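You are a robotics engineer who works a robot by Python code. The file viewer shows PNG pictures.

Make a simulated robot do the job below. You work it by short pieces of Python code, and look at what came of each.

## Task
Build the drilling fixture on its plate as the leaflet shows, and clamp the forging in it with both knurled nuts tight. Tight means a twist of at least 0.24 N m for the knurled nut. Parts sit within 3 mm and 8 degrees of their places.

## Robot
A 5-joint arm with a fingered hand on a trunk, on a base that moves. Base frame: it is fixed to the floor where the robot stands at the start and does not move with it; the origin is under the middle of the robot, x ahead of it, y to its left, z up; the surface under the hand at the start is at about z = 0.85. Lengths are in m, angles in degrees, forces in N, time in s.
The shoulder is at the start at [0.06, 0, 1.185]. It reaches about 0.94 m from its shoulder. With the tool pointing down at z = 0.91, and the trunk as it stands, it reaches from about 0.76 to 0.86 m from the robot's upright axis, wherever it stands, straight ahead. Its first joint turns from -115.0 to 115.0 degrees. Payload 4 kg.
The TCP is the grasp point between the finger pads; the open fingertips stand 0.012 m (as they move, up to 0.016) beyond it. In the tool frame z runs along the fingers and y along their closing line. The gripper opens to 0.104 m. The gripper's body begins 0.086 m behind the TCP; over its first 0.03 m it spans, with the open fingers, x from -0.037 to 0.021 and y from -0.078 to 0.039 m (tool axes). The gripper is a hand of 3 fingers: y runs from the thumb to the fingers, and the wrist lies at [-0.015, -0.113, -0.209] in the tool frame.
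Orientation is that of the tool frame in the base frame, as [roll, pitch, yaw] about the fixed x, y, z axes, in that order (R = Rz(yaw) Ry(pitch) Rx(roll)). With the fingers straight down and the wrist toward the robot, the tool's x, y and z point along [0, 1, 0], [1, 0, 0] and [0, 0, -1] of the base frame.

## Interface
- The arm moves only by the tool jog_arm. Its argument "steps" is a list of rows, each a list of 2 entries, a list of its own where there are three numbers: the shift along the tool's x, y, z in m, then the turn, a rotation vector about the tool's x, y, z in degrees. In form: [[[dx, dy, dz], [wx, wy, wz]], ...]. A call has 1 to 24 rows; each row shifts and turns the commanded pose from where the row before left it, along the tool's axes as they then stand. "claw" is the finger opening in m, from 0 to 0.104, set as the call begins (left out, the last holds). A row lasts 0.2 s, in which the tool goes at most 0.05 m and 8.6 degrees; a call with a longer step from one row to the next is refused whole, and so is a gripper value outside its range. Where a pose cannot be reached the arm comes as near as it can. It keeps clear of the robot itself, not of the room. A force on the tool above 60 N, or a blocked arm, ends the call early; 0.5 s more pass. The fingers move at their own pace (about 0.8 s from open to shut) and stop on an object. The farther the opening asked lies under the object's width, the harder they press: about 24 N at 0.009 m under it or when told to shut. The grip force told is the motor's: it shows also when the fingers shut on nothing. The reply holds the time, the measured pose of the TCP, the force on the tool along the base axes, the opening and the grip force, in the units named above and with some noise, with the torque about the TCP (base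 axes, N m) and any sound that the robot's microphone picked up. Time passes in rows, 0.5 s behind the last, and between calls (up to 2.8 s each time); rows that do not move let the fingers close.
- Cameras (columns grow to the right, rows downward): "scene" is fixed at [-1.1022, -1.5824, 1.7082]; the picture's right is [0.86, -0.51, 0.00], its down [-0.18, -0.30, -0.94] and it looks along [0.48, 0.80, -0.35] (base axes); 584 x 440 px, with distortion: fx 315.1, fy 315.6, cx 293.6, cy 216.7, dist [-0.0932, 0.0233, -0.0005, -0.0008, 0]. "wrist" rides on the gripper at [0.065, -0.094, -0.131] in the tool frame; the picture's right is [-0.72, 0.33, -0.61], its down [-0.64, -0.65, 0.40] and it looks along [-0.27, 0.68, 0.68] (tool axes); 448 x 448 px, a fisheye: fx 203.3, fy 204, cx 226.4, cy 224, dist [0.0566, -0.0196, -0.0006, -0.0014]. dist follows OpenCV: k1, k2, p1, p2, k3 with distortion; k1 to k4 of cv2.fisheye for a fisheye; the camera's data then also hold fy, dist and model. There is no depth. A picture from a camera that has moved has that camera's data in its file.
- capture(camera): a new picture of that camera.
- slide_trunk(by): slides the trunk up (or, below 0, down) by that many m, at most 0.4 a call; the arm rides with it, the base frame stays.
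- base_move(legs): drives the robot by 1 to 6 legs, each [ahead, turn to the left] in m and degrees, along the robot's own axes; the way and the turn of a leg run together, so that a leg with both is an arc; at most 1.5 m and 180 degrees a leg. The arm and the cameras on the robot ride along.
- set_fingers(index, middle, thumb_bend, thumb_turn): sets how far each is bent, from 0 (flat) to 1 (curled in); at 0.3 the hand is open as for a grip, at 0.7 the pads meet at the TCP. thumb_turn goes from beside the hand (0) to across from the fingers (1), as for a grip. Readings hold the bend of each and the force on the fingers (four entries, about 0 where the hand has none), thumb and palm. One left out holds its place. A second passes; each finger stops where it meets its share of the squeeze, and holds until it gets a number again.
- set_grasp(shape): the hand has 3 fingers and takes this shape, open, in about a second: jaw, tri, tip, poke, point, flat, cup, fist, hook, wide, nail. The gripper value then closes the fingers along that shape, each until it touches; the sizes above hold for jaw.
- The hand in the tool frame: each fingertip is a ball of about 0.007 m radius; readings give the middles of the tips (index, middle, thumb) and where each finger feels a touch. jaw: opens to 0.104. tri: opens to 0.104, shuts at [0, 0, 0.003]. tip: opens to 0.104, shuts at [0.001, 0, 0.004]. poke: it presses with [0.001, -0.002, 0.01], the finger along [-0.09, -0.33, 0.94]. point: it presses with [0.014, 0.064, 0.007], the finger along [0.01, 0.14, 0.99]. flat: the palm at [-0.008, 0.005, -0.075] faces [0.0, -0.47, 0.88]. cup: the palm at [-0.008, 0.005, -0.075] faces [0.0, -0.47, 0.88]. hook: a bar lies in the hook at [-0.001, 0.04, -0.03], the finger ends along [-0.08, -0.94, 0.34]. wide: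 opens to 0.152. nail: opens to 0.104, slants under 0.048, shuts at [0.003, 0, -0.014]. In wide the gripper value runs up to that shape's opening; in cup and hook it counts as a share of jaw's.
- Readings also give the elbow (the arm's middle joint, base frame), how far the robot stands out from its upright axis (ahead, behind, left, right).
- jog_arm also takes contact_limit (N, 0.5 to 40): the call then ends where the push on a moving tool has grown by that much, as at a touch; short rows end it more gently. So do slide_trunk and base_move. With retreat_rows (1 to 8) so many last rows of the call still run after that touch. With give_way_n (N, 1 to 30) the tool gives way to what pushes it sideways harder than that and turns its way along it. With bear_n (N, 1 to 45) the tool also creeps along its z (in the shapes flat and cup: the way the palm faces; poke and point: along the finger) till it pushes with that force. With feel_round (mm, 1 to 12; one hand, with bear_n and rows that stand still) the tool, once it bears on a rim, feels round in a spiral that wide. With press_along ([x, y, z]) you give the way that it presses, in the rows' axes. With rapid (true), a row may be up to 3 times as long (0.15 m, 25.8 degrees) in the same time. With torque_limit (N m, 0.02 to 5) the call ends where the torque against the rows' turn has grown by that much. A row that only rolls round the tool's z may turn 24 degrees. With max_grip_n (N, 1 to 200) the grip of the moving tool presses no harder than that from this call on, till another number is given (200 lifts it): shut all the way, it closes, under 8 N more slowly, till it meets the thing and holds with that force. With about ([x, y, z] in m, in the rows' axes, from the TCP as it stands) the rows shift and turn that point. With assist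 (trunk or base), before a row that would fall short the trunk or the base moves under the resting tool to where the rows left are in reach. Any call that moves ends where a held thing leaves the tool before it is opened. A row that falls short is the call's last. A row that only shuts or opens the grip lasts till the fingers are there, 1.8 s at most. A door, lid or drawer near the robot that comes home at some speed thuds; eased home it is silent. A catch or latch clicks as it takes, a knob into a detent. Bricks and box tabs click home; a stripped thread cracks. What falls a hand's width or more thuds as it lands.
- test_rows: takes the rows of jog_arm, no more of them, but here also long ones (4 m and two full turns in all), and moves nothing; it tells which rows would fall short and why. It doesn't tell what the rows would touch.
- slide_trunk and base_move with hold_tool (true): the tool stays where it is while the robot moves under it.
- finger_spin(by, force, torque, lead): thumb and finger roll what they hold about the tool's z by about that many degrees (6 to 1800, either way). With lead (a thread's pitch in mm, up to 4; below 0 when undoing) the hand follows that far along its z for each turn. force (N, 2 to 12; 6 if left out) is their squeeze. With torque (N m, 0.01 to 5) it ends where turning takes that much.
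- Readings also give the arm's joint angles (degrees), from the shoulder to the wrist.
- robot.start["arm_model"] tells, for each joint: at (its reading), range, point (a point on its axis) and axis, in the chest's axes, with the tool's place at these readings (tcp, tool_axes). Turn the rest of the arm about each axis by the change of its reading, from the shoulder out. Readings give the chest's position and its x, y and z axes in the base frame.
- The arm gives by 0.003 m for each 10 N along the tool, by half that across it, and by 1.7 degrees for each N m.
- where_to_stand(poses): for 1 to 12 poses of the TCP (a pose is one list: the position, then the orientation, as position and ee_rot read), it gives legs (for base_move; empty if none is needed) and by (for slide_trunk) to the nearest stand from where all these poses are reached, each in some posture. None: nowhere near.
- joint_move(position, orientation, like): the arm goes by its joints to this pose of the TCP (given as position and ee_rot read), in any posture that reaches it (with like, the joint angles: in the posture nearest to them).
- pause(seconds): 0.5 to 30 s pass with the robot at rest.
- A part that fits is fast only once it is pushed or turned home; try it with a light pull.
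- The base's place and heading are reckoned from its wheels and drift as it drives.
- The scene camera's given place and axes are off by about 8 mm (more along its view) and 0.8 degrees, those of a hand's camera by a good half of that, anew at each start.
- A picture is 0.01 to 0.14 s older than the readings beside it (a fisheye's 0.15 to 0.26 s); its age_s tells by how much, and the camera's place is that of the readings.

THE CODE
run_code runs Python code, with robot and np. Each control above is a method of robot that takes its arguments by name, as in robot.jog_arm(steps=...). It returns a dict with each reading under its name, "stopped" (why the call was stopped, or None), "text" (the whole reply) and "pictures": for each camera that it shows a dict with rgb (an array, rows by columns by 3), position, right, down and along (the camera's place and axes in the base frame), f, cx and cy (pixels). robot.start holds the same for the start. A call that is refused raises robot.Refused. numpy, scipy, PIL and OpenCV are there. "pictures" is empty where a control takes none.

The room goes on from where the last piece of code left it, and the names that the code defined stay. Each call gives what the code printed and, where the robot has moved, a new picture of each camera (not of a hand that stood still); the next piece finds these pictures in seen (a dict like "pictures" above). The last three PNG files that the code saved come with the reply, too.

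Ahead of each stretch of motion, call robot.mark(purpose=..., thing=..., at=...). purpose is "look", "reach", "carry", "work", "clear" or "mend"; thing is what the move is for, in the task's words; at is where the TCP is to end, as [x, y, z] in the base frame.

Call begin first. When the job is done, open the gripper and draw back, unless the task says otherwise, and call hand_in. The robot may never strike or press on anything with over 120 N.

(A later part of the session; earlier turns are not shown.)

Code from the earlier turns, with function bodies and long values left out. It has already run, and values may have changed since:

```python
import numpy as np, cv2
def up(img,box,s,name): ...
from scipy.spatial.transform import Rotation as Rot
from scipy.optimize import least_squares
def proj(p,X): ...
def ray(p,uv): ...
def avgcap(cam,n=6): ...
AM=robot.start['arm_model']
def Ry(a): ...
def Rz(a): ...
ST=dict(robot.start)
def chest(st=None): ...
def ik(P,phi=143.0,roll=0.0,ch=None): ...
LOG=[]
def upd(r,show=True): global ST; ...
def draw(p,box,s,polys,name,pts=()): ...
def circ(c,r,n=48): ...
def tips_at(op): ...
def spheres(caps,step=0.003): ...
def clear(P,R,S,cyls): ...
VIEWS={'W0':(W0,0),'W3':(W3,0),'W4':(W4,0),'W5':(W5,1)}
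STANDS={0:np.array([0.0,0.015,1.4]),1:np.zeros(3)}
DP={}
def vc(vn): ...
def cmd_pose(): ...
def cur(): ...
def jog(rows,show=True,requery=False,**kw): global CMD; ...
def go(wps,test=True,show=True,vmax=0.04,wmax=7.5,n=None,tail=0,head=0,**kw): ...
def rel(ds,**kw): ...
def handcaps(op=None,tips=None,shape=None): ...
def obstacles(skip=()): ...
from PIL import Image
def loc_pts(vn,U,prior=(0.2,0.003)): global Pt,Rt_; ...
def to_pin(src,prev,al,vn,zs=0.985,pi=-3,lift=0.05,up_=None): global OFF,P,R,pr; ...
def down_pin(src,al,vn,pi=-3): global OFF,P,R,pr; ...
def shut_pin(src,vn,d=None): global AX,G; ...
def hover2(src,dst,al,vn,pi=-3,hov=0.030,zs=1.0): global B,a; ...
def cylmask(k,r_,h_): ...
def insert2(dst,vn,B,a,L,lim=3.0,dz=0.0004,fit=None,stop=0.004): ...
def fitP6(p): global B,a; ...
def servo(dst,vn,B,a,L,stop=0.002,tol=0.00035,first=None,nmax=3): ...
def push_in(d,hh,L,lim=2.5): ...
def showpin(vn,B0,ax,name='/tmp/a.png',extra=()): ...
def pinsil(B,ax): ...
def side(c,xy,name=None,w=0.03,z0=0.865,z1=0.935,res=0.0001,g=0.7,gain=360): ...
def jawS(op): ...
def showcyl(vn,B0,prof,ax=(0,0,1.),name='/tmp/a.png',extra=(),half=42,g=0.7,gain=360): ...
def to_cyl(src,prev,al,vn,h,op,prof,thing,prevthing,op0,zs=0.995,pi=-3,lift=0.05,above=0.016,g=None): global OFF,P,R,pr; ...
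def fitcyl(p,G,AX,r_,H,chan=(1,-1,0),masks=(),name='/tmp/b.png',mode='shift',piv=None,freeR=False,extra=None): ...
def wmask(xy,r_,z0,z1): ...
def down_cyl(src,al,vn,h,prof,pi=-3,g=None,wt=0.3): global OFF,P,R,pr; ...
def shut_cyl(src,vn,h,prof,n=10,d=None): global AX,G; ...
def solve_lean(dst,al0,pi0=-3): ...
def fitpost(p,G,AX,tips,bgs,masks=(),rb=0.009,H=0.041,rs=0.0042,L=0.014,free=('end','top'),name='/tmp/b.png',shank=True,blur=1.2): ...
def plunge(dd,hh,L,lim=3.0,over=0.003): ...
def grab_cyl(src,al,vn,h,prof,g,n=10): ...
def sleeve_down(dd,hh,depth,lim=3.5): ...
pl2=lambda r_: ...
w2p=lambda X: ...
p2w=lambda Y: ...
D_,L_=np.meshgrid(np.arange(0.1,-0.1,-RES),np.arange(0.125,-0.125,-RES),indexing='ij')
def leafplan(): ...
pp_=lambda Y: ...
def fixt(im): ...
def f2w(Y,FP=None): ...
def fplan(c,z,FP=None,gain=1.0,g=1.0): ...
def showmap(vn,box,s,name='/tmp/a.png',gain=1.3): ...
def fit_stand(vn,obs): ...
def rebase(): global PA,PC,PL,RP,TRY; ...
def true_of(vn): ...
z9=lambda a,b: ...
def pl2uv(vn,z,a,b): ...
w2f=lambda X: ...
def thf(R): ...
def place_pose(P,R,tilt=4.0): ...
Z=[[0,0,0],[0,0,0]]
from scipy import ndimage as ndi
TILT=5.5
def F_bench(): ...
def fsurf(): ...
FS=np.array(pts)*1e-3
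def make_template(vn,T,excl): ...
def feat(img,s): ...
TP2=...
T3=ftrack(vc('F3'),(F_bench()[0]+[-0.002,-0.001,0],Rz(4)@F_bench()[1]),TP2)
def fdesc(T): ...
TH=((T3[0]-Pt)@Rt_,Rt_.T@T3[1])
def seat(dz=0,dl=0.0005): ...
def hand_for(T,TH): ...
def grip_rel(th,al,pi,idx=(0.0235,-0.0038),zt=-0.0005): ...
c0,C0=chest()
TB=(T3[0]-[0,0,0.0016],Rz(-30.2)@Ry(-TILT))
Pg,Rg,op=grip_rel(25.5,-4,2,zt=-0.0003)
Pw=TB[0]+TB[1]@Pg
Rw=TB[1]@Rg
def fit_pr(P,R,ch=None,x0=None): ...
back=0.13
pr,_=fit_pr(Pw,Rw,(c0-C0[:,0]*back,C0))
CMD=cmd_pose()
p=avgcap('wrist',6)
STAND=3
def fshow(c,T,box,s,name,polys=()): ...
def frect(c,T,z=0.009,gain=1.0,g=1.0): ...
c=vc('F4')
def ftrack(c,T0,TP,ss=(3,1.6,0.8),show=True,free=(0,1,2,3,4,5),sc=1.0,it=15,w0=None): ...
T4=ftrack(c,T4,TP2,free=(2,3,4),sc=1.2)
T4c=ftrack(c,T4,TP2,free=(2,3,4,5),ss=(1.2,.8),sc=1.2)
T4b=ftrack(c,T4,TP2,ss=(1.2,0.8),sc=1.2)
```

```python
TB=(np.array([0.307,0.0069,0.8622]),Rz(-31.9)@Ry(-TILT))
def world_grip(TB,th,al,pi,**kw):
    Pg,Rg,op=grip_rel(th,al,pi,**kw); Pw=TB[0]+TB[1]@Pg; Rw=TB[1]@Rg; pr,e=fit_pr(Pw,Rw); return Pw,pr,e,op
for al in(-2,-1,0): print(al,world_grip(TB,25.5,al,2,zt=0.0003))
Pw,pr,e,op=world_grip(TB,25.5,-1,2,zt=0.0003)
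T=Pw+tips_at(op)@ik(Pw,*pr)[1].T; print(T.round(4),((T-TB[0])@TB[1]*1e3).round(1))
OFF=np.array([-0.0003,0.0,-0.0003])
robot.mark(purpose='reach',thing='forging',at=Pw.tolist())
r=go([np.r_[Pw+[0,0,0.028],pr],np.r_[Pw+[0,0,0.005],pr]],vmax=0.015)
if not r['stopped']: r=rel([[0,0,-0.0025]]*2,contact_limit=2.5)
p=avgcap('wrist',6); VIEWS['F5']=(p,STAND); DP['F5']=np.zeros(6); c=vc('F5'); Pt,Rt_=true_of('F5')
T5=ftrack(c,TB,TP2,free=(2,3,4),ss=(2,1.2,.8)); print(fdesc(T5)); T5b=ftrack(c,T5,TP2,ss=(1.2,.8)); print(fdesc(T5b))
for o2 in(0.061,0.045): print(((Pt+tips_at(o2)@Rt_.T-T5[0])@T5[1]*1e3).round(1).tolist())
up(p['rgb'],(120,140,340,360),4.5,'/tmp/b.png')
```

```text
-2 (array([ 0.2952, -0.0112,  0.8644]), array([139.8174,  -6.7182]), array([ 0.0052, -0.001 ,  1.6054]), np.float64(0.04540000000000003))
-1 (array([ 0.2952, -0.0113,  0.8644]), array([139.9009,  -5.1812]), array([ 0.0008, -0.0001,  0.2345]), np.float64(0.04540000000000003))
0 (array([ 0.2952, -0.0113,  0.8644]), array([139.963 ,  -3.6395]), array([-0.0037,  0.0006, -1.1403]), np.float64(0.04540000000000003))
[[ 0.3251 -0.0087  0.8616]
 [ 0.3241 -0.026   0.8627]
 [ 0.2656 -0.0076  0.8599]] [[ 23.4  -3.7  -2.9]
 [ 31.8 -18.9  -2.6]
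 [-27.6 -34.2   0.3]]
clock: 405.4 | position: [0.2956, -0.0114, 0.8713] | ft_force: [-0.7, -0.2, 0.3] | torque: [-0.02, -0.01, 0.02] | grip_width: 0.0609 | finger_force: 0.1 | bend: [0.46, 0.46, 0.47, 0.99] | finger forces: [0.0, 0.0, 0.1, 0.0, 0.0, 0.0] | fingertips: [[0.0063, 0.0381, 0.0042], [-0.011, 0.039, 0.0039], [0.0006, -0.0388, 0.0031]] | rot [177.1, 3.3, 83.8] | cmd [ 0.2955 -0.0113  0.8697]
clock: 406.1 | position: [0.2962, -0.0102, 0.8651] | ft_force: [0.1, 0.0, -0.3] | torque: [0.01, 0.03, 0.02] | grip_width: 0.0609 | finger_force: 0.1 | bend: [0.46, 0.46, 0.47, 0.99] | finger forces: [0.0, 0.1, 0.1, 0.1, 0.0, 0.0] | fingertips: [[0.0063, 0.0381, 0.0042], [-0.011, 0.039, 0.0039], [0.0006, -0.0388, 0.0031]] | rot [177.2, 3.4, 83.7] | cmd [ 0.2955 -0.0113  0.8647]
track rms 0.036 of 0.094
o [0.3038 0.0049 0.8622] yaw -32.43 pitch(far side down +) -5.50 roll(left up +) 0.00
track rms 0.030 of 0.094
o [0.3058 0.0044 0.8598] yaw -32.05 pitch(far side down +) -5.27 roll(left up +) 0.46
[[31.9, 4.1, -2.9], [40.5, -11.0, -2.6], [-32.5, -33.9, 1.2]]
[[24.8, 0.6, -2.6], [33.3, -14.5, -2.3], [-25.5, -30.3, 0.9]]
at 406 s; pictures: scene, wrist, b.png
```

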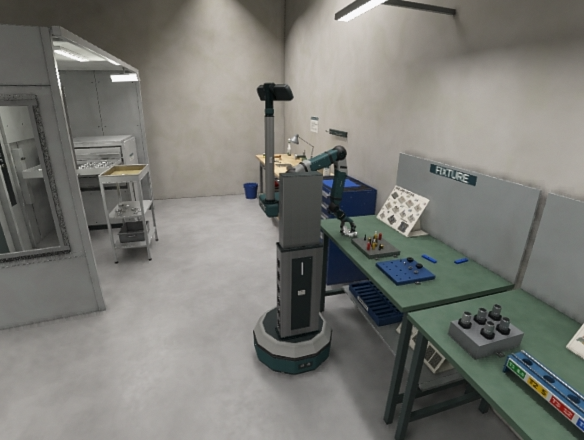

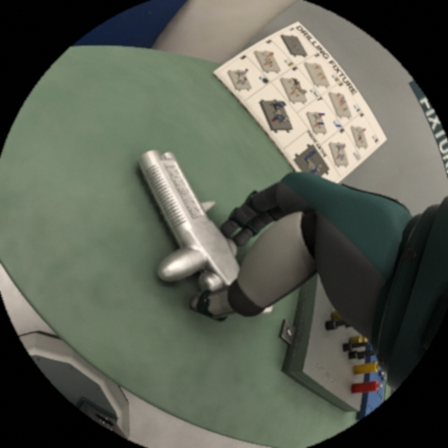

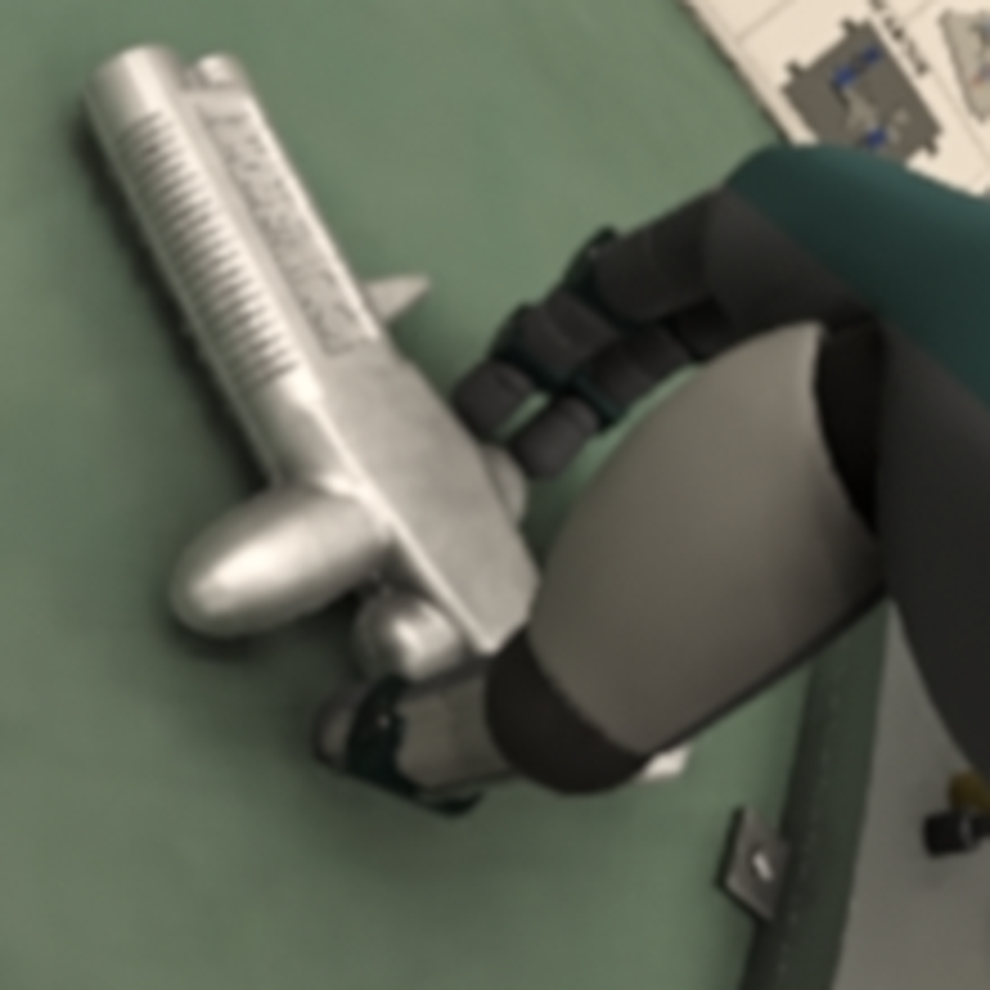

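```python
p=avgcap('wrist',8); VIEWS['F5']=(p,STAND); DP['F5']=np.zeros(6); c=vc('F5'); Pt,Rt_=true_of('F5'); print(Pt,CMD[0],Rot.from_matrix(Rt_).as_euler('xyz',degrees=True))
T5=ftrack(c,TB,TP2,free=(2,3,4),ss=(2,1.2,.8)); print(fdesc(T5)); T5b=ftrack(c,T5,TP2,ss=(1.2,.8)); print(fdesc(T5b))
for T_ in(T5,T5b):
  for o2 in(0.061,0.045): print(((Pt+tips_at(o2)@Rt_.T-T_[0])@T_[1]*1e3).round(1).tolist())
Image.fromarray(np.vstack([frect(vc('F2'),F_bench())[280:820,100:1000],frect(c,T5)[280:820,100:1000],frect(c,T5b)[280:820,100:1000]])).save('/tmp/b.png')
```

```text
[ 0.2955 -0.0107  0.865 ] [ 0.2955 -0.0113  0.8647] [177.3841   3.5388  83.8528]
track rms 0.036 of 0.094
o [0.3038 0.0049 0.8622] yaw -32.43 pitch(far side down +) -5.50 roll(left up +) -0.00
track rms 0.030 of 0.094
o [0.3058 0.0044 0.8598] yaw -32.05 pitch(far side down +) -5.27 roll(left up +) 0.46
[[31.9, 4.1, -2.9], [40.5, -11.0, -2.6], [-32.5, -33.9, 1.2]]
[[24.8, 0.6, -2.6], [33.4, -14.5, -2.3], [-25.5, -30.3, 0.9]]
[[30.2, 3.2, -0.3], [38.7, -11.9, 0.2], [-34.5, -34.2, 3.9]]
[[23.1, -0.2, 0.1], [31.6, -15.4, 0.5], [-27.4, -30.8, 3.6]]
at 406 s; pictures: b.png
```

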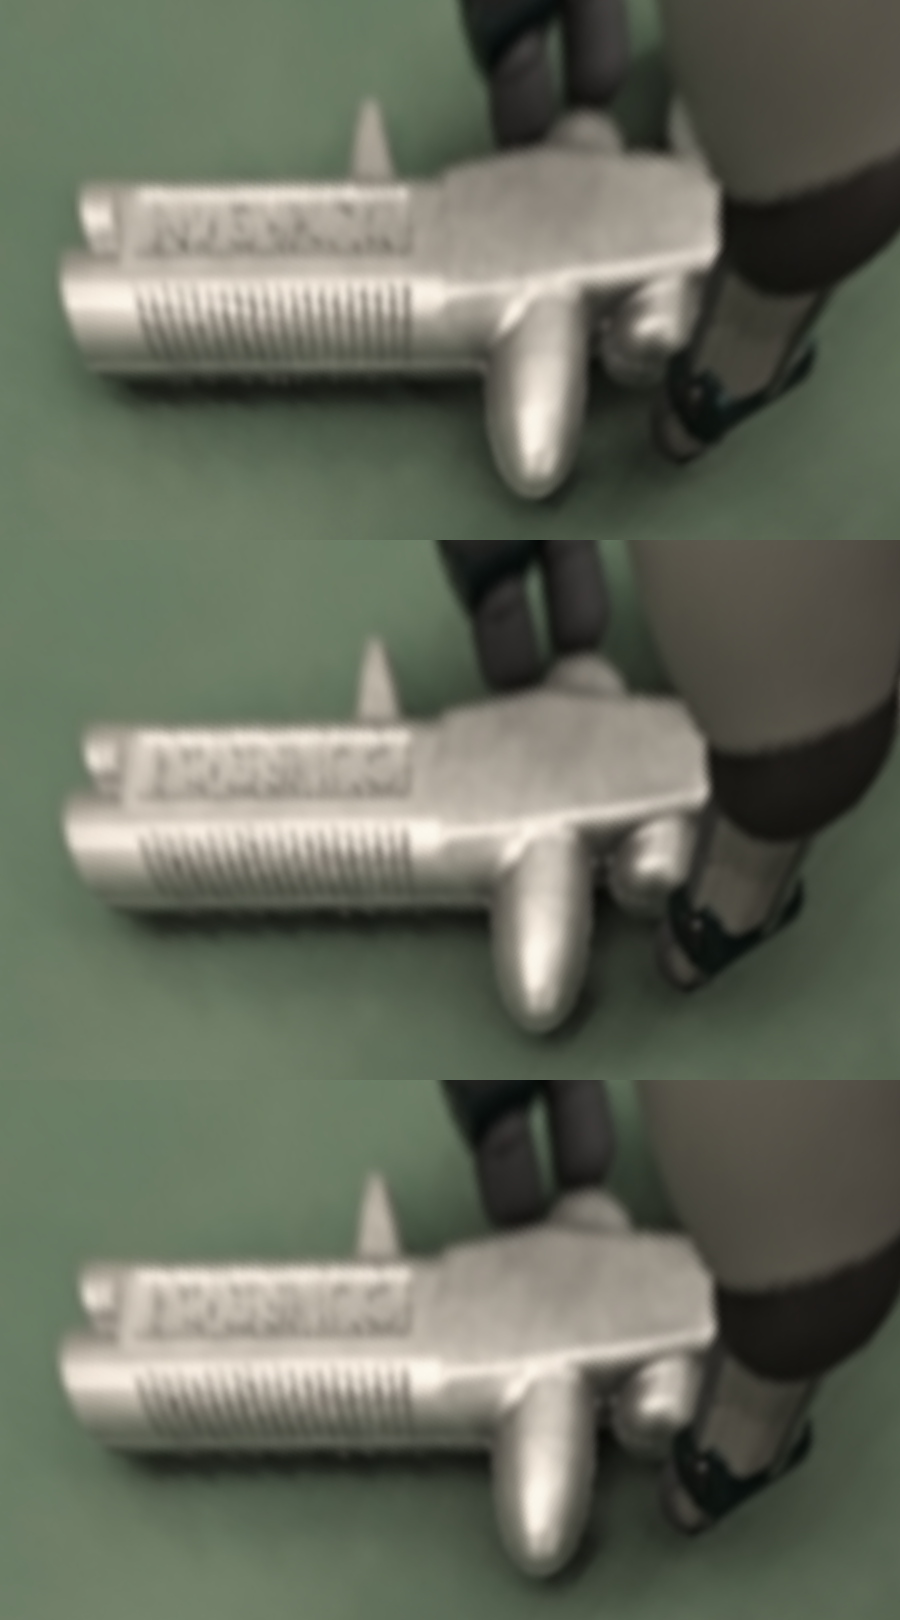

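```python
def still(vn,wait=0.5,n=8):
    global Pt,Rt_,c
    if wait: upd(robot.pause(seconds=wait),False)
    p=avgcap('wrist',n); VIEWS[vn]=(p,STAND); DP[vn]=np.zeros(6); c=vc(vn); Pt,Rt_=true_of(vn); print(vn,Pt,'cmd',CMD[0],'F',ST.get('mean force'),'tq',ST['torque']); return p
p=still('F5')
T5=ftrack(c,TB,TP2,free=(2,3,4,5),ss=(2,1.2,.8)); print(fdesc(T5)); T5b=ftrack(c,T5,TP2,ss=(1.2,.8)); print(fdesc(T5b))
for T_ in(T5,T5b):
  for o2 in(0.061,0.045): print(((Pt+tips_at(o2)@Rt_.T-T_[0])@T_[1]*1e3).round(1).tolist())
Image.fromarray(np.vstack([frect(vc('F2'),F_bench())[280:820,100:1000],frect(c,T5)[280:820,100:1000]])).save('/tmp/b.png')
```

```text
F5 [ 0.2956 -0.0106  0.8653] cmd [ 0.2955 -0.0113  0.8647] F [-0.22, 0.17, -0.49] tq [0.0, 0.01, 0.0]
track rms 0.029 of 0.094
o [0.3049 0.0051 0.8628] yaw -32.27 pitch(far side down +) -5.50 roll(left up +) -0.00
track rms 0.028 of 0.094
o [0.3053 0.005  0.8622] yaw -31.94 pitch(far side down +) -5.38 roll(left up +) 0.53
[[31.1, 3.4, -3.2], [39.7, -11.7, -2.9], [-33.4, -34.4, 0.9]]
[[24.0, -0.1, -2.8], [32.5, -15.2, -2.5], [-26.3, -30.9, 0.6]]
[[30.8, 3.0, -2.5], [39.2, -12.1, -2.0], [-34.0, -34.3, 1.8]]
[[23.6, -0.5, -2.1], [32.1, -15.6, -1.7], [-26.9, -30.9, 1.5]]
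at 407 s; pictures: scene, wrist, b.png
```

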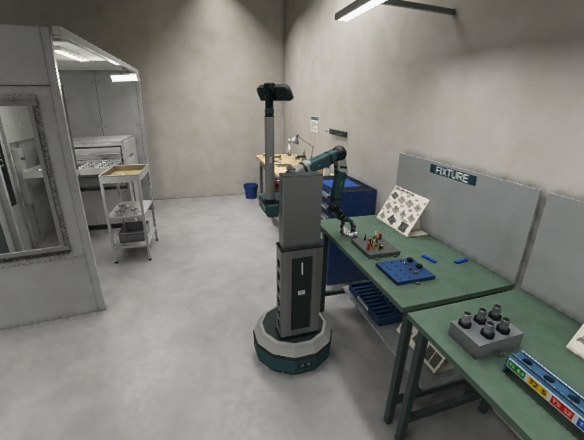

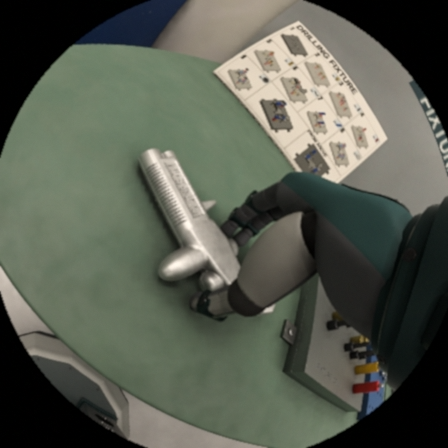

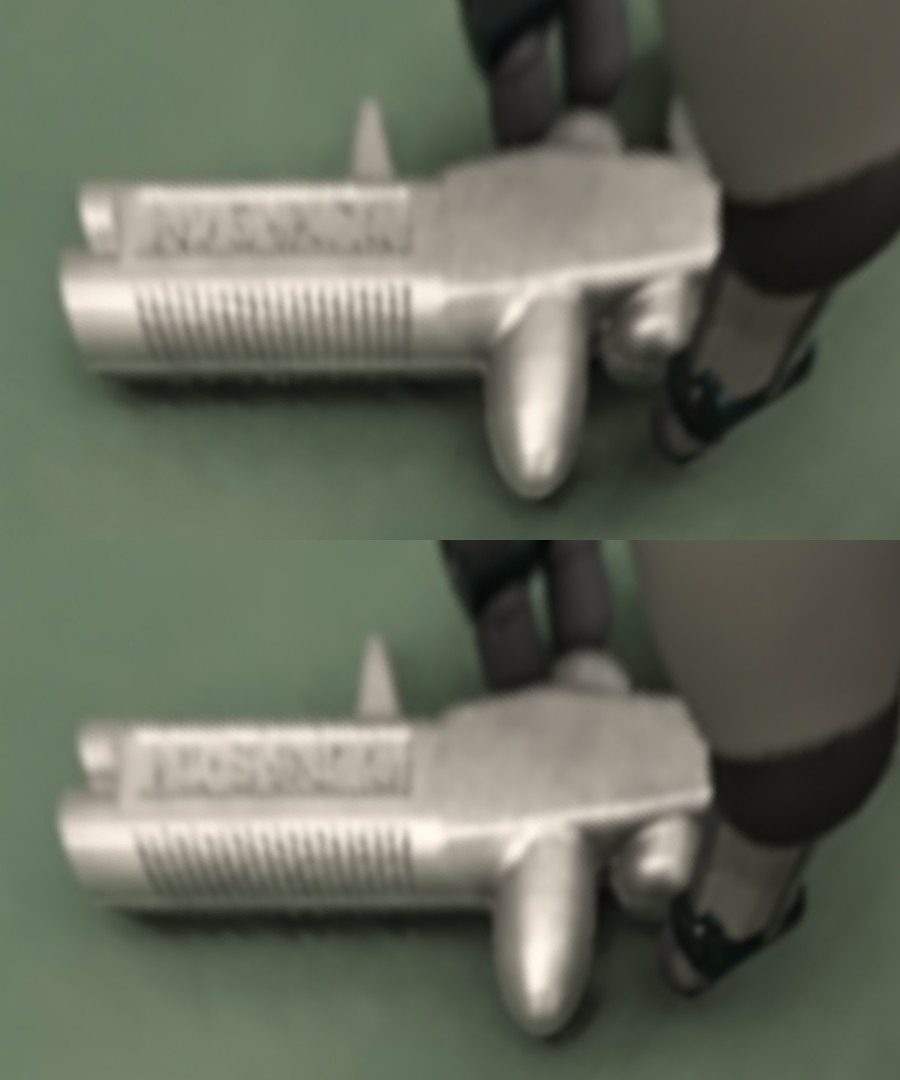

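```python
d=T5[1]@[-0.0003,-0.0037,0]; d[2]=-0.0006
r=rel([d*.6,d*.4],contact_limit=3)
robot.mark(purpose='reach',thing='forging',at=CMD[0].tolist())
r=jog([Z]*4,claw=0.0,max_grip_n=24)
p=still('F6',wait=0)
T6=ftrack(c,T5,TP2,ss=(2,1.2,.8)); print(fdesc(T6))
def grip_report(T):
    global TH
    TH=((T[0]-Pt)@Rt_,Rt_.T@T[1]); tips=(Pt+np.array(ST['fingertips'])@Rt_.T-T[0])@T[1]; print('tips in forging frame',(tips*1e3).round(1).tolist())
    Pp,Rp=hand_for(seat(),TH); S=spheres(handcaps(tips=ST['fingertips'],shape='jaw')); ob=obstacles()
    print({k:round(float(clear(Pp,Rp,S,{k:v})[0])*1e3,1) for k,v in ob.items() if clear(Pp,Rp,S,{k:v})[0]<0.02})
grip_report(T6); up(p['rgb'],(120,140,340,360),4.5,'/tmp/b.png')
```

```text
clock: 407.5 | position: [0.2923, -0.0137, 0.8654] | ft_force: [-1.0, 0.2, 0.1] | torque: [0.01, -0.01, -0.01] | grip_width: 0.0609 | finger_force: 0.1 | bend: [0.46, 0.46, 0.47, 0.99] | finger forces: [0.0, 0.0, 0.0, 0.0, 0.0, 0.1] | fingertips: [[0.0063, 0.0381, 0.0042], [-0.011, 0.039, 0.0039], [0.0006, -0.0388, 0.0031]] | rot [177.1, 3.3, 83.3] | cmd [ 0.2932 -0.0142  0.8641]
clock: 409.7 | position: [0.2933, -0.0143, 0.8629] | ft_force: [-1.1, 0.2, -0.4] | mean force: [0.16, -0.11, -0.12] | torque: [-0.02, 0.11, 0.04] | grip_width: 0.0392 | finger_force: 23.6 | bend: [0.49, 0.64, 0.55, 1.0] | finger forces: [19.4, 7.9, 0.1, 0.0, 20.5, 0.0] | fingertips: [[0.008, 0.0344, 0.0042], [-0.0123, 0.015, 0.002], [0.0003, -0.0299, 0.0028]] | touch: [[0.0063, 0.0312, 0.0023], [-0.007, 0.0205, -0.0015], [0.0007, -0.0266, 0.0021]] | rot [177.4, 3.3, 83.3] | cmd [ 0.2932 -0.0142  0.8641]
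F6 [ 0.2924 -0.0144  0.8637] cmd [ 0.2932 -0.0142  0.8641] F [0.16, -0.11, -0.12] tq [-0.02, 0.11, 0.04]
track rms 0.029 of 0.094
o [0.3059 0.0058 0.8628] yaw -30.54 pitch(far side down +) -5.30 roll(left up +) 0.67
tips in forging frame [[26.7, -3.0, -4.7], [17.4, -29.4, -1.0], [-28.7, -36.3, -0.1]]
{'SRt': 6.1, 'C': 13.1, 'B': 10.6, 'P3': 4.7, 'P5': 6.5, 'slR': 5.1}
at 410 s; pictures: scene, wrist, b.png
```

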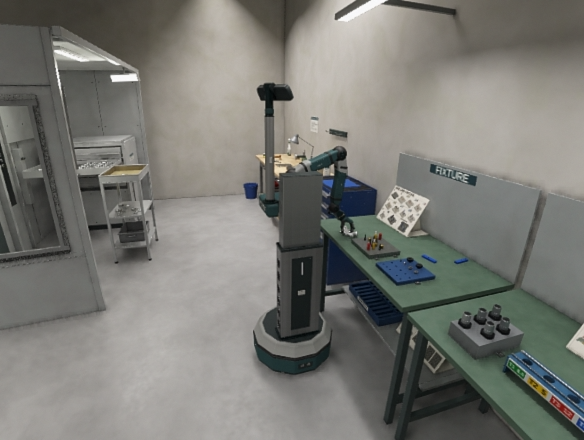

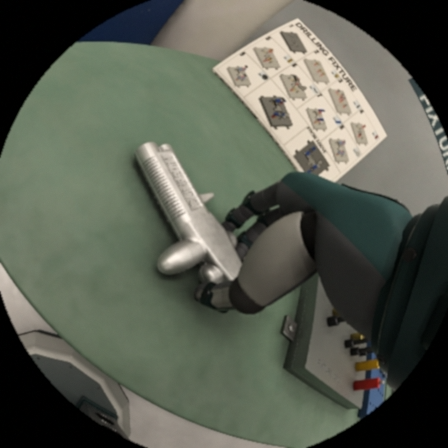

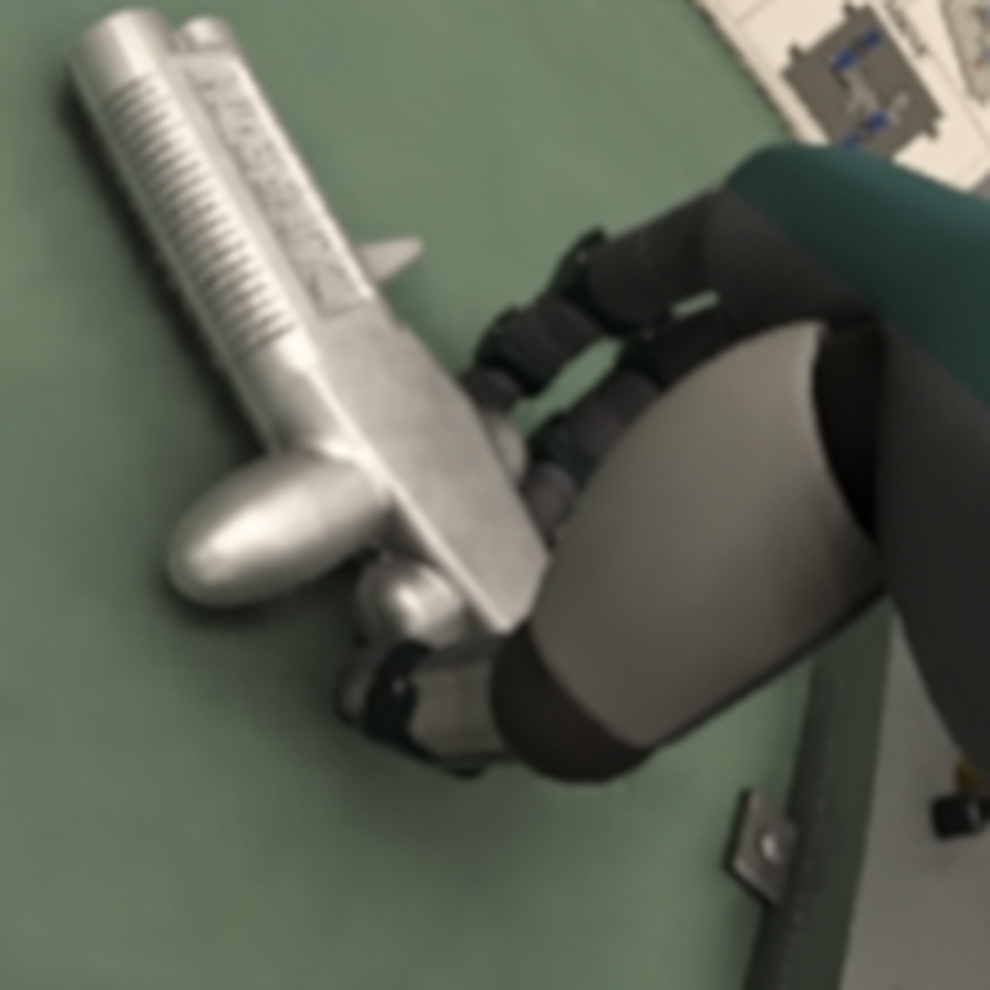

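```python
robot.mark(purpose='carry',thing='forging',at=[0.293,-0.014,0.89])
r=rel([[0,0,0.002],[0,0,0.003],[0,0,0.005],[0,0,0.006],[0,0,0.005],[0,0,0.003],[0,0,0.001]]+[[0,0,0]]*3)
p=still('F7',wait=0)
T7=ftrack(c,(Pt+Rt_@TH[0],Rt_@TH[1]),TP2,ss=(3,2,1.2,.8)); print(fdesc(T7)); grip_report(T7); up(p['rgb'],(120,120,340,340),4.5,'/tmp/b.png')
```

```text
clock: 412.4 | position: [0.2954, -0.0137, 0.8901] | ft_force: [0.0, 1.0, -3.7] | mean force: [0.17, 0.02, -4.36] | torque: [-0.05, 0.1, 0.03] | grip_width: 0.0384 | finger_force: 23.9 | bend: [0.49, 0.63, 0.55, 1.0] | finger forces: [21.5, 7.8, 0.0, 0.1, 19.9, 0.1] | fingertips: [[0.0077, 0.0345, 0.0044], [-0.0109, 0.0171, 0.003], [0.0011, -0.03, 0.003]] | touch: [[0.0056, 0.0322, 0.0022], [-0.0066, 0.022, -0.0002], [0.0017, -0.025, 0.0031]] | rot [177.3, 3.4, 83.3] | cmd [ 0.2932 -0.0142  0.8891]
F7 [ 0.2955 -0.0151  0.8916] cmd [ 0.2932 -0.0142  0.8891] F [0.17, 0.02, -4.36] tq [-0.05, 0.1, 0.03]
track rms 0.050 of 0.094
o [0.3083 0.0057 0.8911] yaw -32.09 pitch(far side down +) -5.12 roll(left up +) -1.95
tips in forging frame [[28.0, -2.6, -5.5], [20.4, -26.9, -3.9], [-27.2, -36.5, -2.7]]
{'SRt': 4.9, 'C': 14.5, 'B': 10.7, 'P3': 5.0, 'P5': 6.8, 'slR': 4.5}
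at 412 s; pictures: scene, wrist, b.png
```

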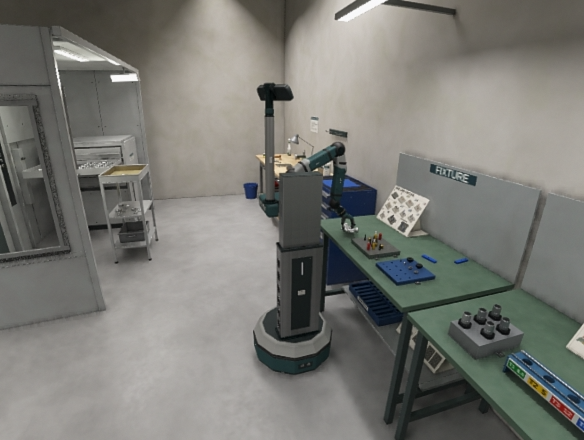

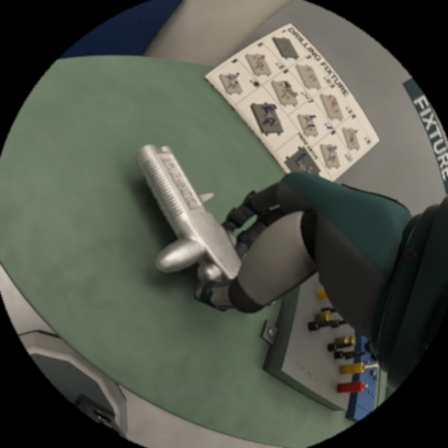

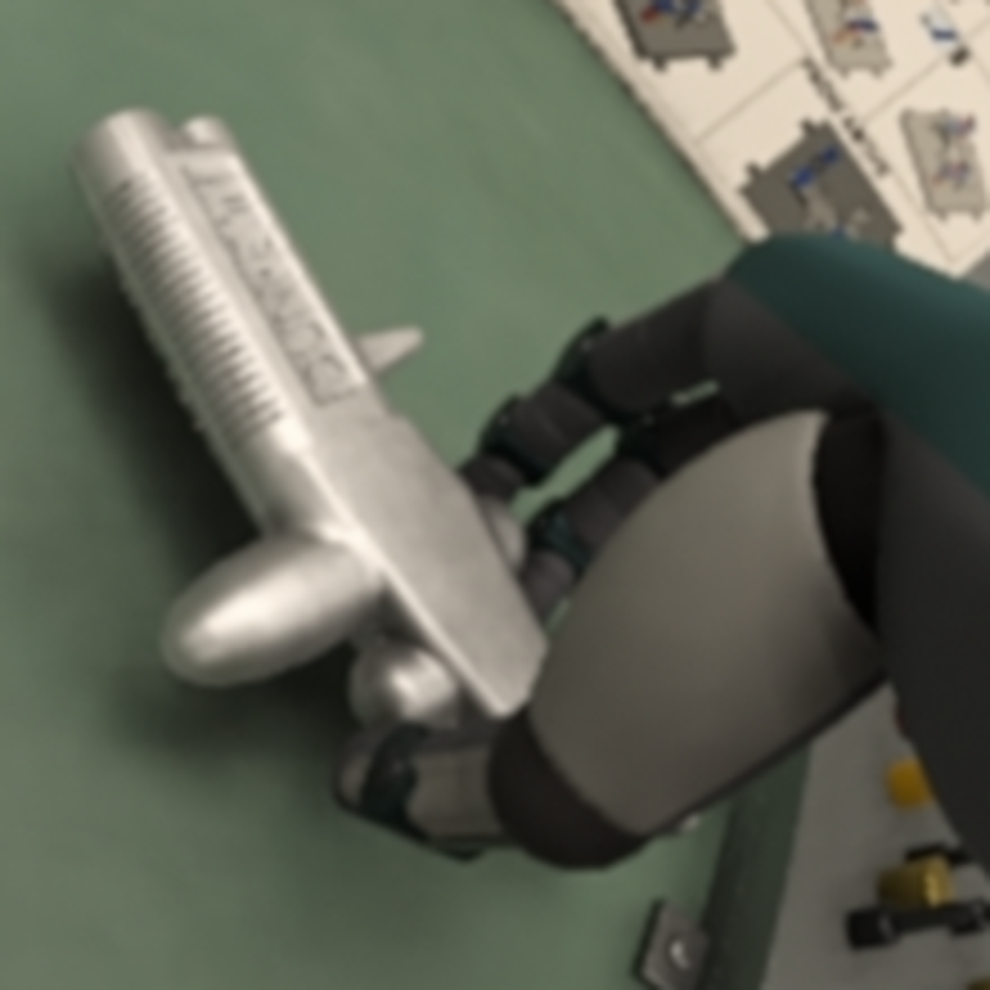

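```python
EX6=[[(215,212),(260,212),(260,330),(190,330),(190,284),(215,280),(226,277),(230,266),(222,240)]]
def make_template(vn,T,excl,dil=1.5):
    c=vc(vn); o_,R_=T; X=o_+FS@R_.T; uv=proj(c,X); dist=np.linalg.norm(X-c['position'],axis=1); D=np.full((448,448),9.)
    q_=uv.round().astype(int); np.minimum.at(D,(q_[:,1],q_[:,0]),dist); m=D<9
    dd,idx=ndi.distance_transform_edt(~m,return_indices=True); D=D[idx[0],idx[1]]; m=dd<=dil
    ex=np.zeros((448,448),np.uint8); [cv2.fillPoly(ex,[np.array(e,np.int32)],1) for e in excl]; m&=ex==0
    vv,uu=np.nonzero(m); U=np.c_[uu,vv].astype(float); Xw=c['position']+ray(c,U)*D[vv,uu][:,None]
    return dict(X=(Xw-o_)@R_,U=U,img=c['rgbf'],m=m)
TP6=make_template('F6',T6,EX6)
X_=TP6['X']; w6=np.where(((X_[:,0]<-0.016)&(X_[:,1]>0.004))|((X_[:,0]<-0.016)&(X_[:,2]<0.004)),0.05,1.0)
T7b=ftrack(vc('F7'),T7,TP6,ss=(1.2,.8),w0=w6); print(fdesc(T7b))
p=still('F8',wait=1.0); T8=ftrack(c,T7b,TP6,ss=(1.2,.8),w0=w6); print(fdesc(T8)); grip_report(T8); print(ST['finger forces'],ST['fingertips'])
Image.fromarray(np.vstack([frect(vc('F6'),T6)[280:820,100:1000],frect(c,T8)[280:820,100:1000]])).save('/tmp/b.png')
up(np.dstack([VIEWS['F7'][0]['rgb'][...,0],p['rgb'][...,0],p['rgb'][...,0]]),(120,120,300,320),5,'/tmp/a.png')
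```

```text
track rms 0.042 of 0.090
o [0.3108 0.005  0.8889] yaw -31.41 pitch(far side down +) -6.54 roll(left up +) -1.03
F8 [ 0.2954 -0.0151  0.8916] cmd [ 0.2932 -0.0142  0.8891] F [-0.19, 0.0, -4.21] tq [0.0, 0.06, -0.03]
track rms 0.045 of 0.090
o [0.3108 0.005  0.8888] yaw -31.42 pitch(far side down +) -6.50 roll(left up +) -0.97
tips in forging frame [[25.5, -3.8, -3.5], [17.7, -28.0, -1.3], [-30.0, -37.0, 1.2]]
{'SRt': 4.3, 'C': 14.3, 'B': 10.1, 'P3': 4.6, 'P5': 7.3, 'slR': 3.7}
[21.5, 7.8, 0.1, 0.0, 19.9, 0.1] [[0.0077, 0.0345, 0.0044], [-0.0109, 0.0171, 0.003], [0.0011, -0.03, 0.003]]
at 413 s; pictures: scene, wrist, b.png, a.png
```

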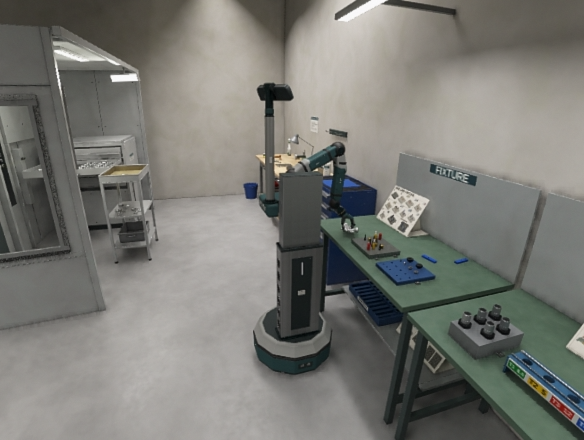

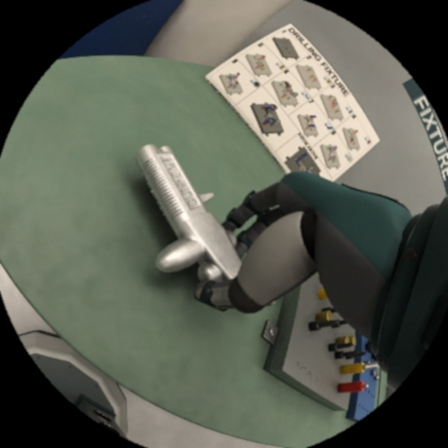

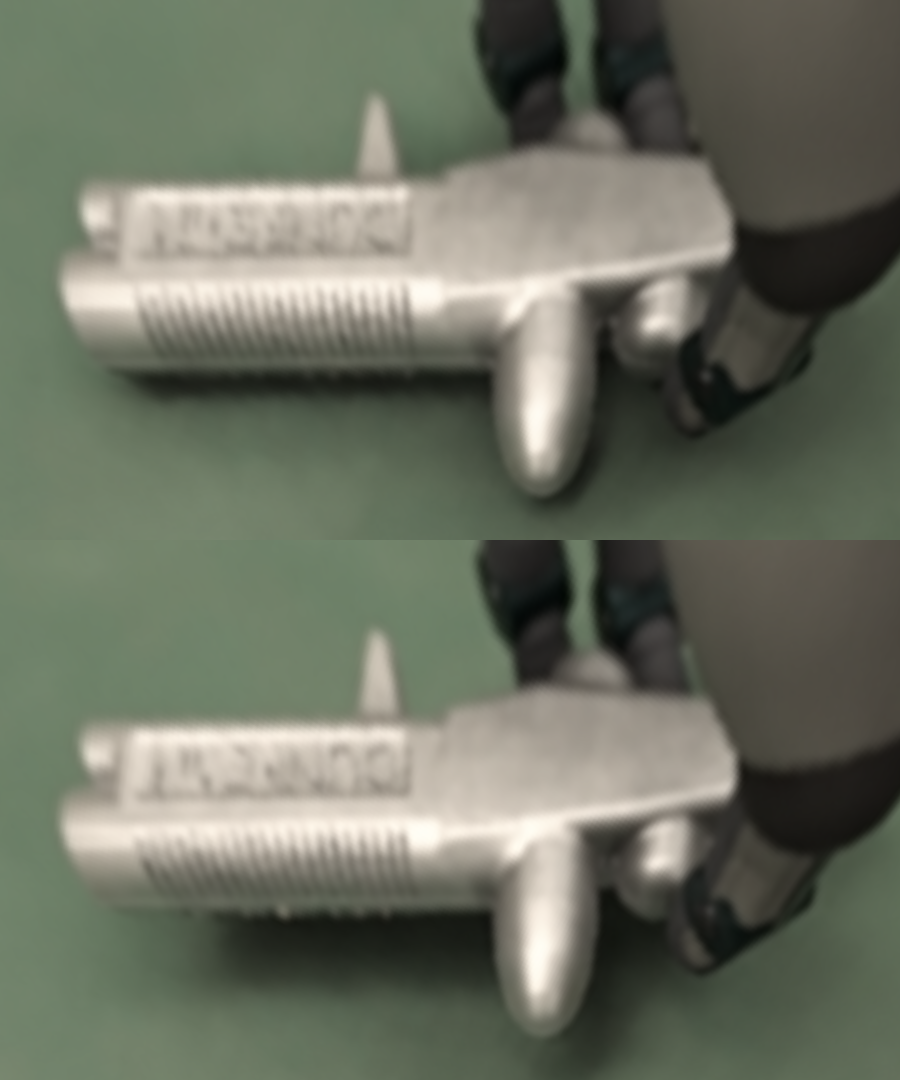

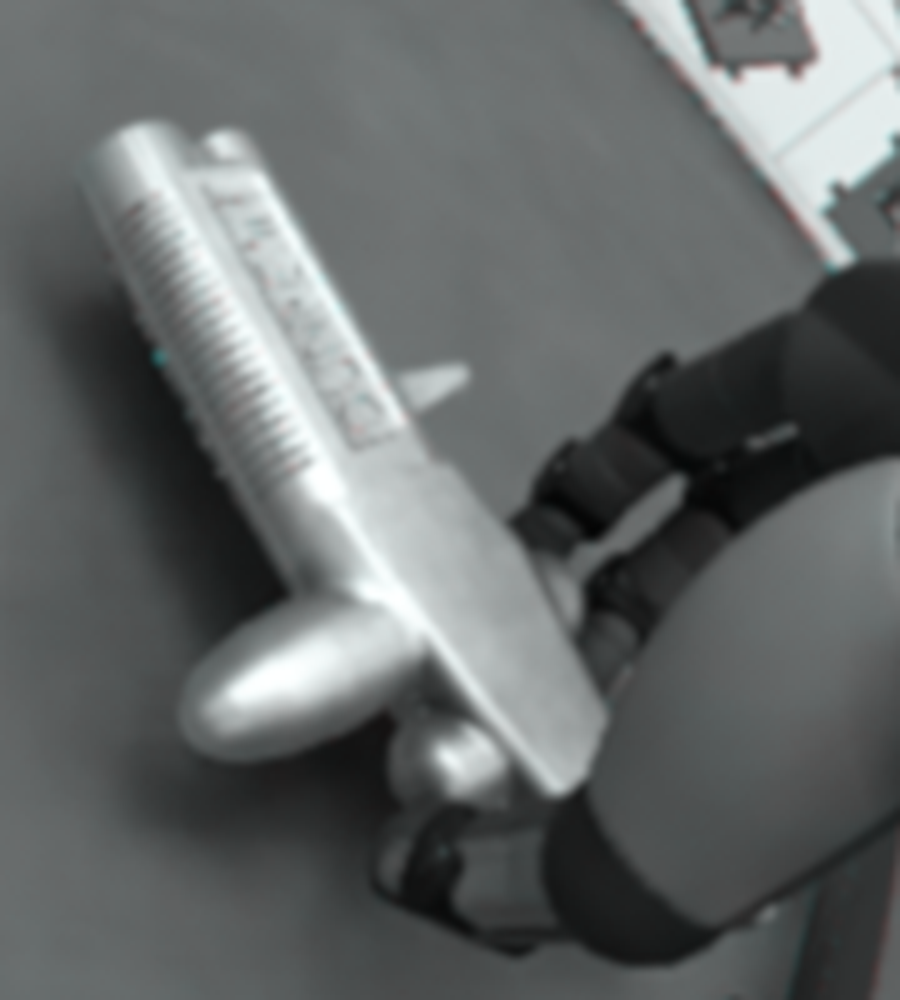

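```python
def feat2(img,s):
    a=ndi.gaussian_filter(img,(s,s,0)); return (a[...,1]-a[...,0])/(a[...,1]+a[...,0]+20)*2.5
rib=(X_[:,0]<-0.005)&(X_[:,1]>0.018)&(X_[:,1]<0.080); txt=(X_[:,0]>-0.001)&(X_[:,0]<0.008)&(X_[:,1]>0.025)&(X_[:,1]<0.075)
w6b=np.where(rib|txt,0.02,w6)
for T0 in(T7,T8):
    Ta=ftrack(c,T0,TP6,ss=(1.5,1.0),w0=w6b); print(fdesc(Ta)); grip_report(Ta)
f1=feat; feat=feat2
Tb=ftrack(c,Ta,TP6,ss=(1.5,1.0),w0=np.where((X_[:,0]<-0.016)&(X_[:,1]>0.004),0.2,1.0)); print(fdesc(Tb)); grip_report(Tb); feat=f1
```

```text
track rms 0.050 of 0.097
o [0.311  0.0049 0.8885] yaw -31.38 pitch(far side down +) -6.23 roll(left up +) -0.82
tips in forging frame [[25.3, -3.9, -3.0], [17.4, -28.0, -0.8], [-30.3, -37.0, 1.5]]
{'SRt': 4.2, 'C': 14.4, 'B': 10.2, 'P3': 4.6, 'P5': 7.4, 'slR': 3.6}
track rms 0.050 of 0.097
o [0.311  0.0049 0.8885] yaw -31.38 pitch(far side down +) -6.23 roll(left up +) -0.82
tips in forging frame [[25.3, -3.9, -3.0], [17.4, -28.0, -0.8], [-30.3, -37.0, 1.5]]
{'SRt': 4.2, 'C': 14.4, 'B': 10.2, 'P3': 4.6, 'P5': 7.4, 'slR': 3.6}
track rms 0.009 of 0.057
o [0.3101 0.0049 0.8898] yaw -31.43 pitch(far side down +) -6.91 roll(left up +) -1.33
tips in forging frame [[25.9, -3.3, -4.8], [18.1, -27.5, -2.6], [-29.5, -36.6, 0.1]]
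{'SRt': 4.8, 'C': 14.2, 'B': 9.6, 'P3': 4.4, 'P5': 6.8, 'slR': 4.2}
at 413 s; pictures: none, as the robot has not moved
```

```python
Pp,Rp=hand_for(seat(),TH); print(Pp,Rot.from_matrix(Rp).as_euler('xyz',degrees=True)); c0,C0=chest()
for back in np.arange(0.33,0.44,0.01):
    ch=(c0-C0[:,0]*back,C0); pr,e=fit_pr(Pp,Rp,ch); print(round(back,2),pr.round(1),e.round(2),ik(Pp,*pr,ch=ch)[0].round(0),ik(Pp,*pr,ch=ch)[2],ik(Pp+[0,0,.07],*pr,ch=ch)[0].round(0),ik(Pp+[0,0,.07],*pr,ch=ch)[2],w2p(ch[0]).round(3))
print(AM['range'])
```

```text
[ 0.2933 -0.3087  0.9081] [-176.8466   -0.6745  100.9549]
0.33 [146.1   1.1] [ -0.07  -0.   -18.29] [ 84.  51.   0. 119.   0. -25.   1.] True [ 84.  40.   0. 124.   0. -17.   1.] True [-0.478 -0.165]
0.34 [146.1   1.1] [ -0.07  -0.   -17.12] [ 83.  51.   0. 119.   0. -24.   1.] True [ 83.  40.   0. 124.   0. -17.   1.] True [-0.477 -0.175]
0.35 [146.1   1.1] [ -0.06  -0.   -15.96] [ 82.  52.   0. 119.   0. -24.   1.] True [ 82.  40.   0. 123.   0. -17.   1.] True [-0.477 -0.185]
0.36 [146.1   1.1] [ -0.06  -0.   -14.81] [ 81.  52.   0. 118.   0. -24.   1.] True [ 81.  40.   0. 123.   0. -17.   1.] True [-0.476 -0.195]
0.37 [146.1   1.1] [ -0.05  -0.   -13.66] [ 80.  52.   0. 118.   0. -24.   1.] True [ 80.  40.   0. 122.   0. -16.   1.] True [-0.476 -0.205]
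0.38 [146.1   1.1] [ -0.05  -0.   -12.52] [ 79.  52.   0. 118.   0. -23.   1.] True [ 79.  40.   0. 122.   0. -16.   1.] True [-0.476 -0.215]
0.39 [146.1   1.1] [ -0.05  -0.   -11.4 ] [ 78.  52.   0. 117.   0. -23.   1.] True [ 78.  40.   0. 122.   0. -16.   1.] True [-0.475 -0.225]
0.4 [146.1   1.1] [ -0.04  -0.   -10.28] [ 76.  52.   0. 117.   0. -23.   1.] True [ 76.  41.   0. 121.   0. -16.   1.] True [-0.475 -0.235]
0.41 [146.1   1.1] [-0.04 -0.   -9.18] [ 75.  52.   0. 116.   0. -22.   1.] True [ 75.  41.   0. 121.   0. -15.   1.] True [-0.475 -0.245]
0.42 [146.1   1.1] [-0.03 -0.   -8.08] [ 74.  52.   0. 116.   0. -22.   1.] True [ 74.  41.   0. 120.   0. -15.   1.] True [-0.474 -0.255]
0.43 [146.1   1.2] [-0.03 -0.   -7.  ] [ 73.  53.   0. 115.   0. -21.   1.] True [ 73.  41.   0. 119.   0. -14.   1.] True [-0.474 -0.265]
[[-112.0, 112.0], [-18.0, 155.0], [0.0, 0.0], [2.0, 147.0], [0.0, 0.0], [-115.0, 115.0], [-172.0, 172.0]]
at 413 s; pictures: none, as the robot has not moved
```

```python
s=avgcap('scene',6); sc=s
print({k:np.round(v,3).tolist() for k,v in STANDS.items()})
xy=[(l['clock'],l['robot x, y, heading']) for l in LOG if 'robot x, y, heading' in l]; last=None
for t,b in xy:
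    if last is None or np.hypot(b[0]-last[0],b[1]-last[1])>0.02: print(t,b); last=b
q=dict(s); q['rgb']=np.clip((s['rgbf']/255)**0.7*290,0,255).astype(np.uint8)
L3=lambda a,b:np.linspace(np.r_[p2w(a[:2]),a[2]],np.r_[p2w(b[:2]),b[2]],20)
draw(q,(230,220,460,440),5,[(L3((-0.208,0.5,0.85),(-0.208,-0.7,0.85)),(255,0,0)),(L3((-0.208,0.5,0.0),(-0.208,-0.7,0.0)),(255,255,0)),(circ(np.r_[p2w([-0.49,-0.33]),0.],0.286),(255,0,255)),(circ(np.r_[ST['robot x, y, heading'][:2],0.],0.286),(0,255,255))],'/tmp/a.png')
```

```text
{1: [-0.004, -0.009, -0.037], 0: [0.004, -0.001, 1.185], 2: [0.0, 0.0, 0.0], 3: [0.0, 0.0, 0.0]}
3.5 [0.0022, -0.0002, -0.0]
19.8 [-0.239, -0.5511, 74.8]
388.5 [-0.1068, 0.1303, 78.0]
404.4 [-0.1344, -0.0038, 78.0]
at 413 s; pictures: a.png
```

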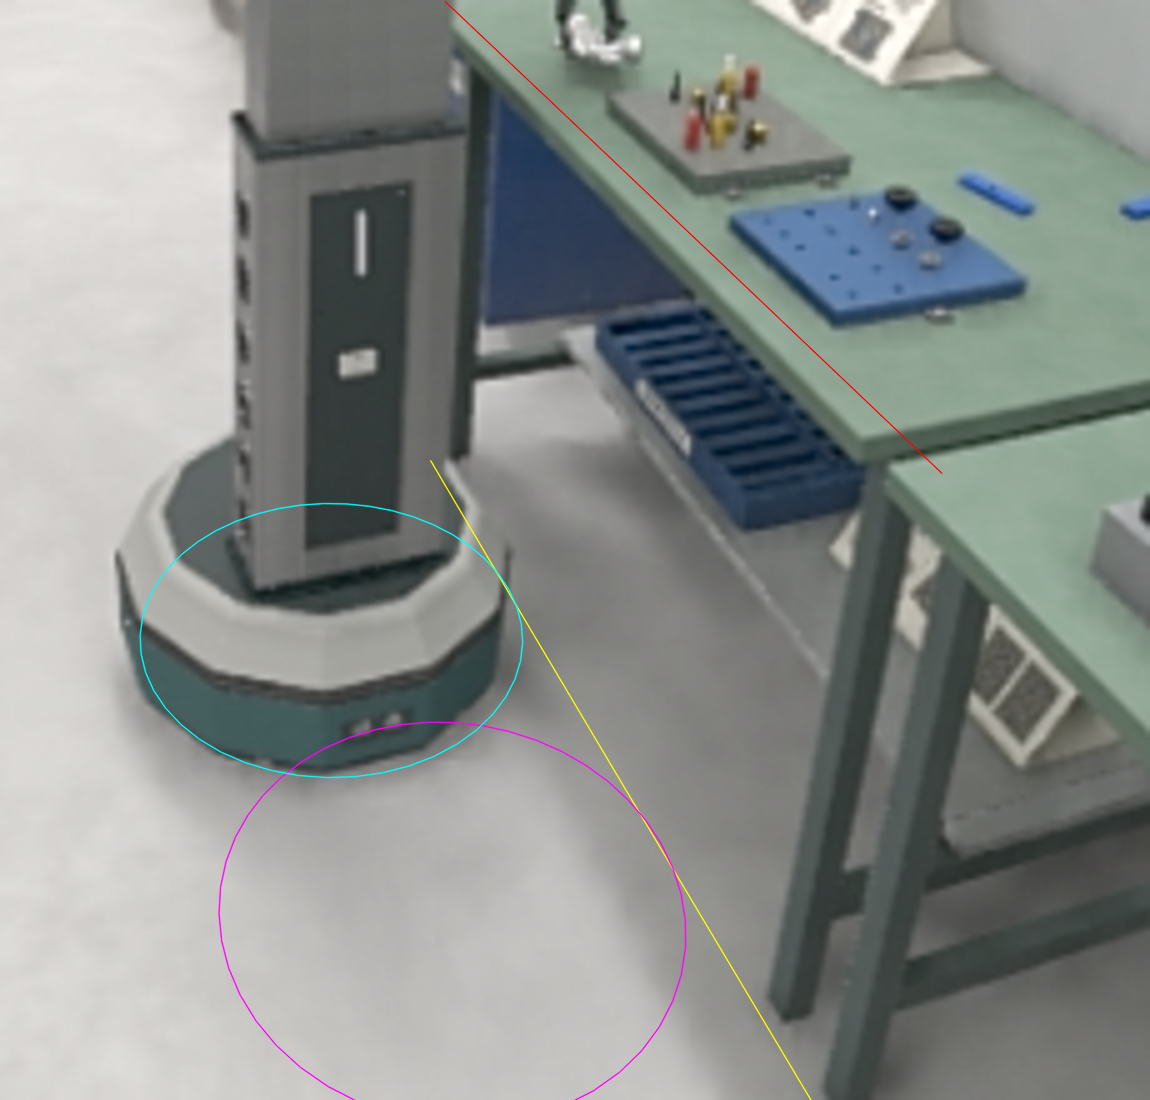

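```python
from scipy.optimize import brentq
back=brentq(lambda b:fit_pr(Pp,Rp,(c0-C0[:,0]*b,C0))[1][2],0.4,0.6); pr,e=fit_pr(Pp,Rp,(c0-C0[:,0]*back,C0)); print(back,pr,e)
hov=Pp+[0.003,0,0.07]
robot.mark(purpose='carry',thing='forging',at=hov.tolist())
P0,R0,ph,ro=cur(); tgt=hov+C0[:,0]*back
r=go([np.r_[P0+(tgt-P0)*[.25,.25,.55],(np.array([ph,ro])+pr)/2],np.r_[tgt,pr]],vmax=0.028)
print(ST['finger forces'])
if not r['stopped'] and ST['finger_force']>15:
    r=upd(robot.base_move(legs=[[-back,0]])); CMD=cmd_pose(); STAND=4; STANDS[4]=np.zeros(3)
    p=still('G0'); showmap('G0',(130,130,350,380),4.4)
```

```text
0.49821543389976414 [146.1257   1.1999] [-0. -0.  0.]
clock: 415.5 | position: [0.3499, 0.0875, 0.9654] | ft_force: [-0.2, -0.2, -0.9] | torque: [0.04, 0.0, 0.0] | grip_width: 0.0053 | finger_force: 0.1 | bend: [0.66, 0.71, 0.68, 1.0] | finger forces: [0.0, 0.0, 0.0, 0.0, 0.1, 0.1] | fingertips: [[0.006, 0.0123, 0.0039], [-0.0109, 0.0037, 0.0038], [-0.0004, -0.0094, 0.0014]] | stopped in row 9: the held thing left the tool; the commanded pose is now the measured one | rot [-177.9, 0.2, 92.9] | cmd [0.3516 0.0874 0.9647]
[0.0, 0.0, 0.0, 0.0, 0.1, 0.1]
at 416 s; pictures: scene, wrist
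```

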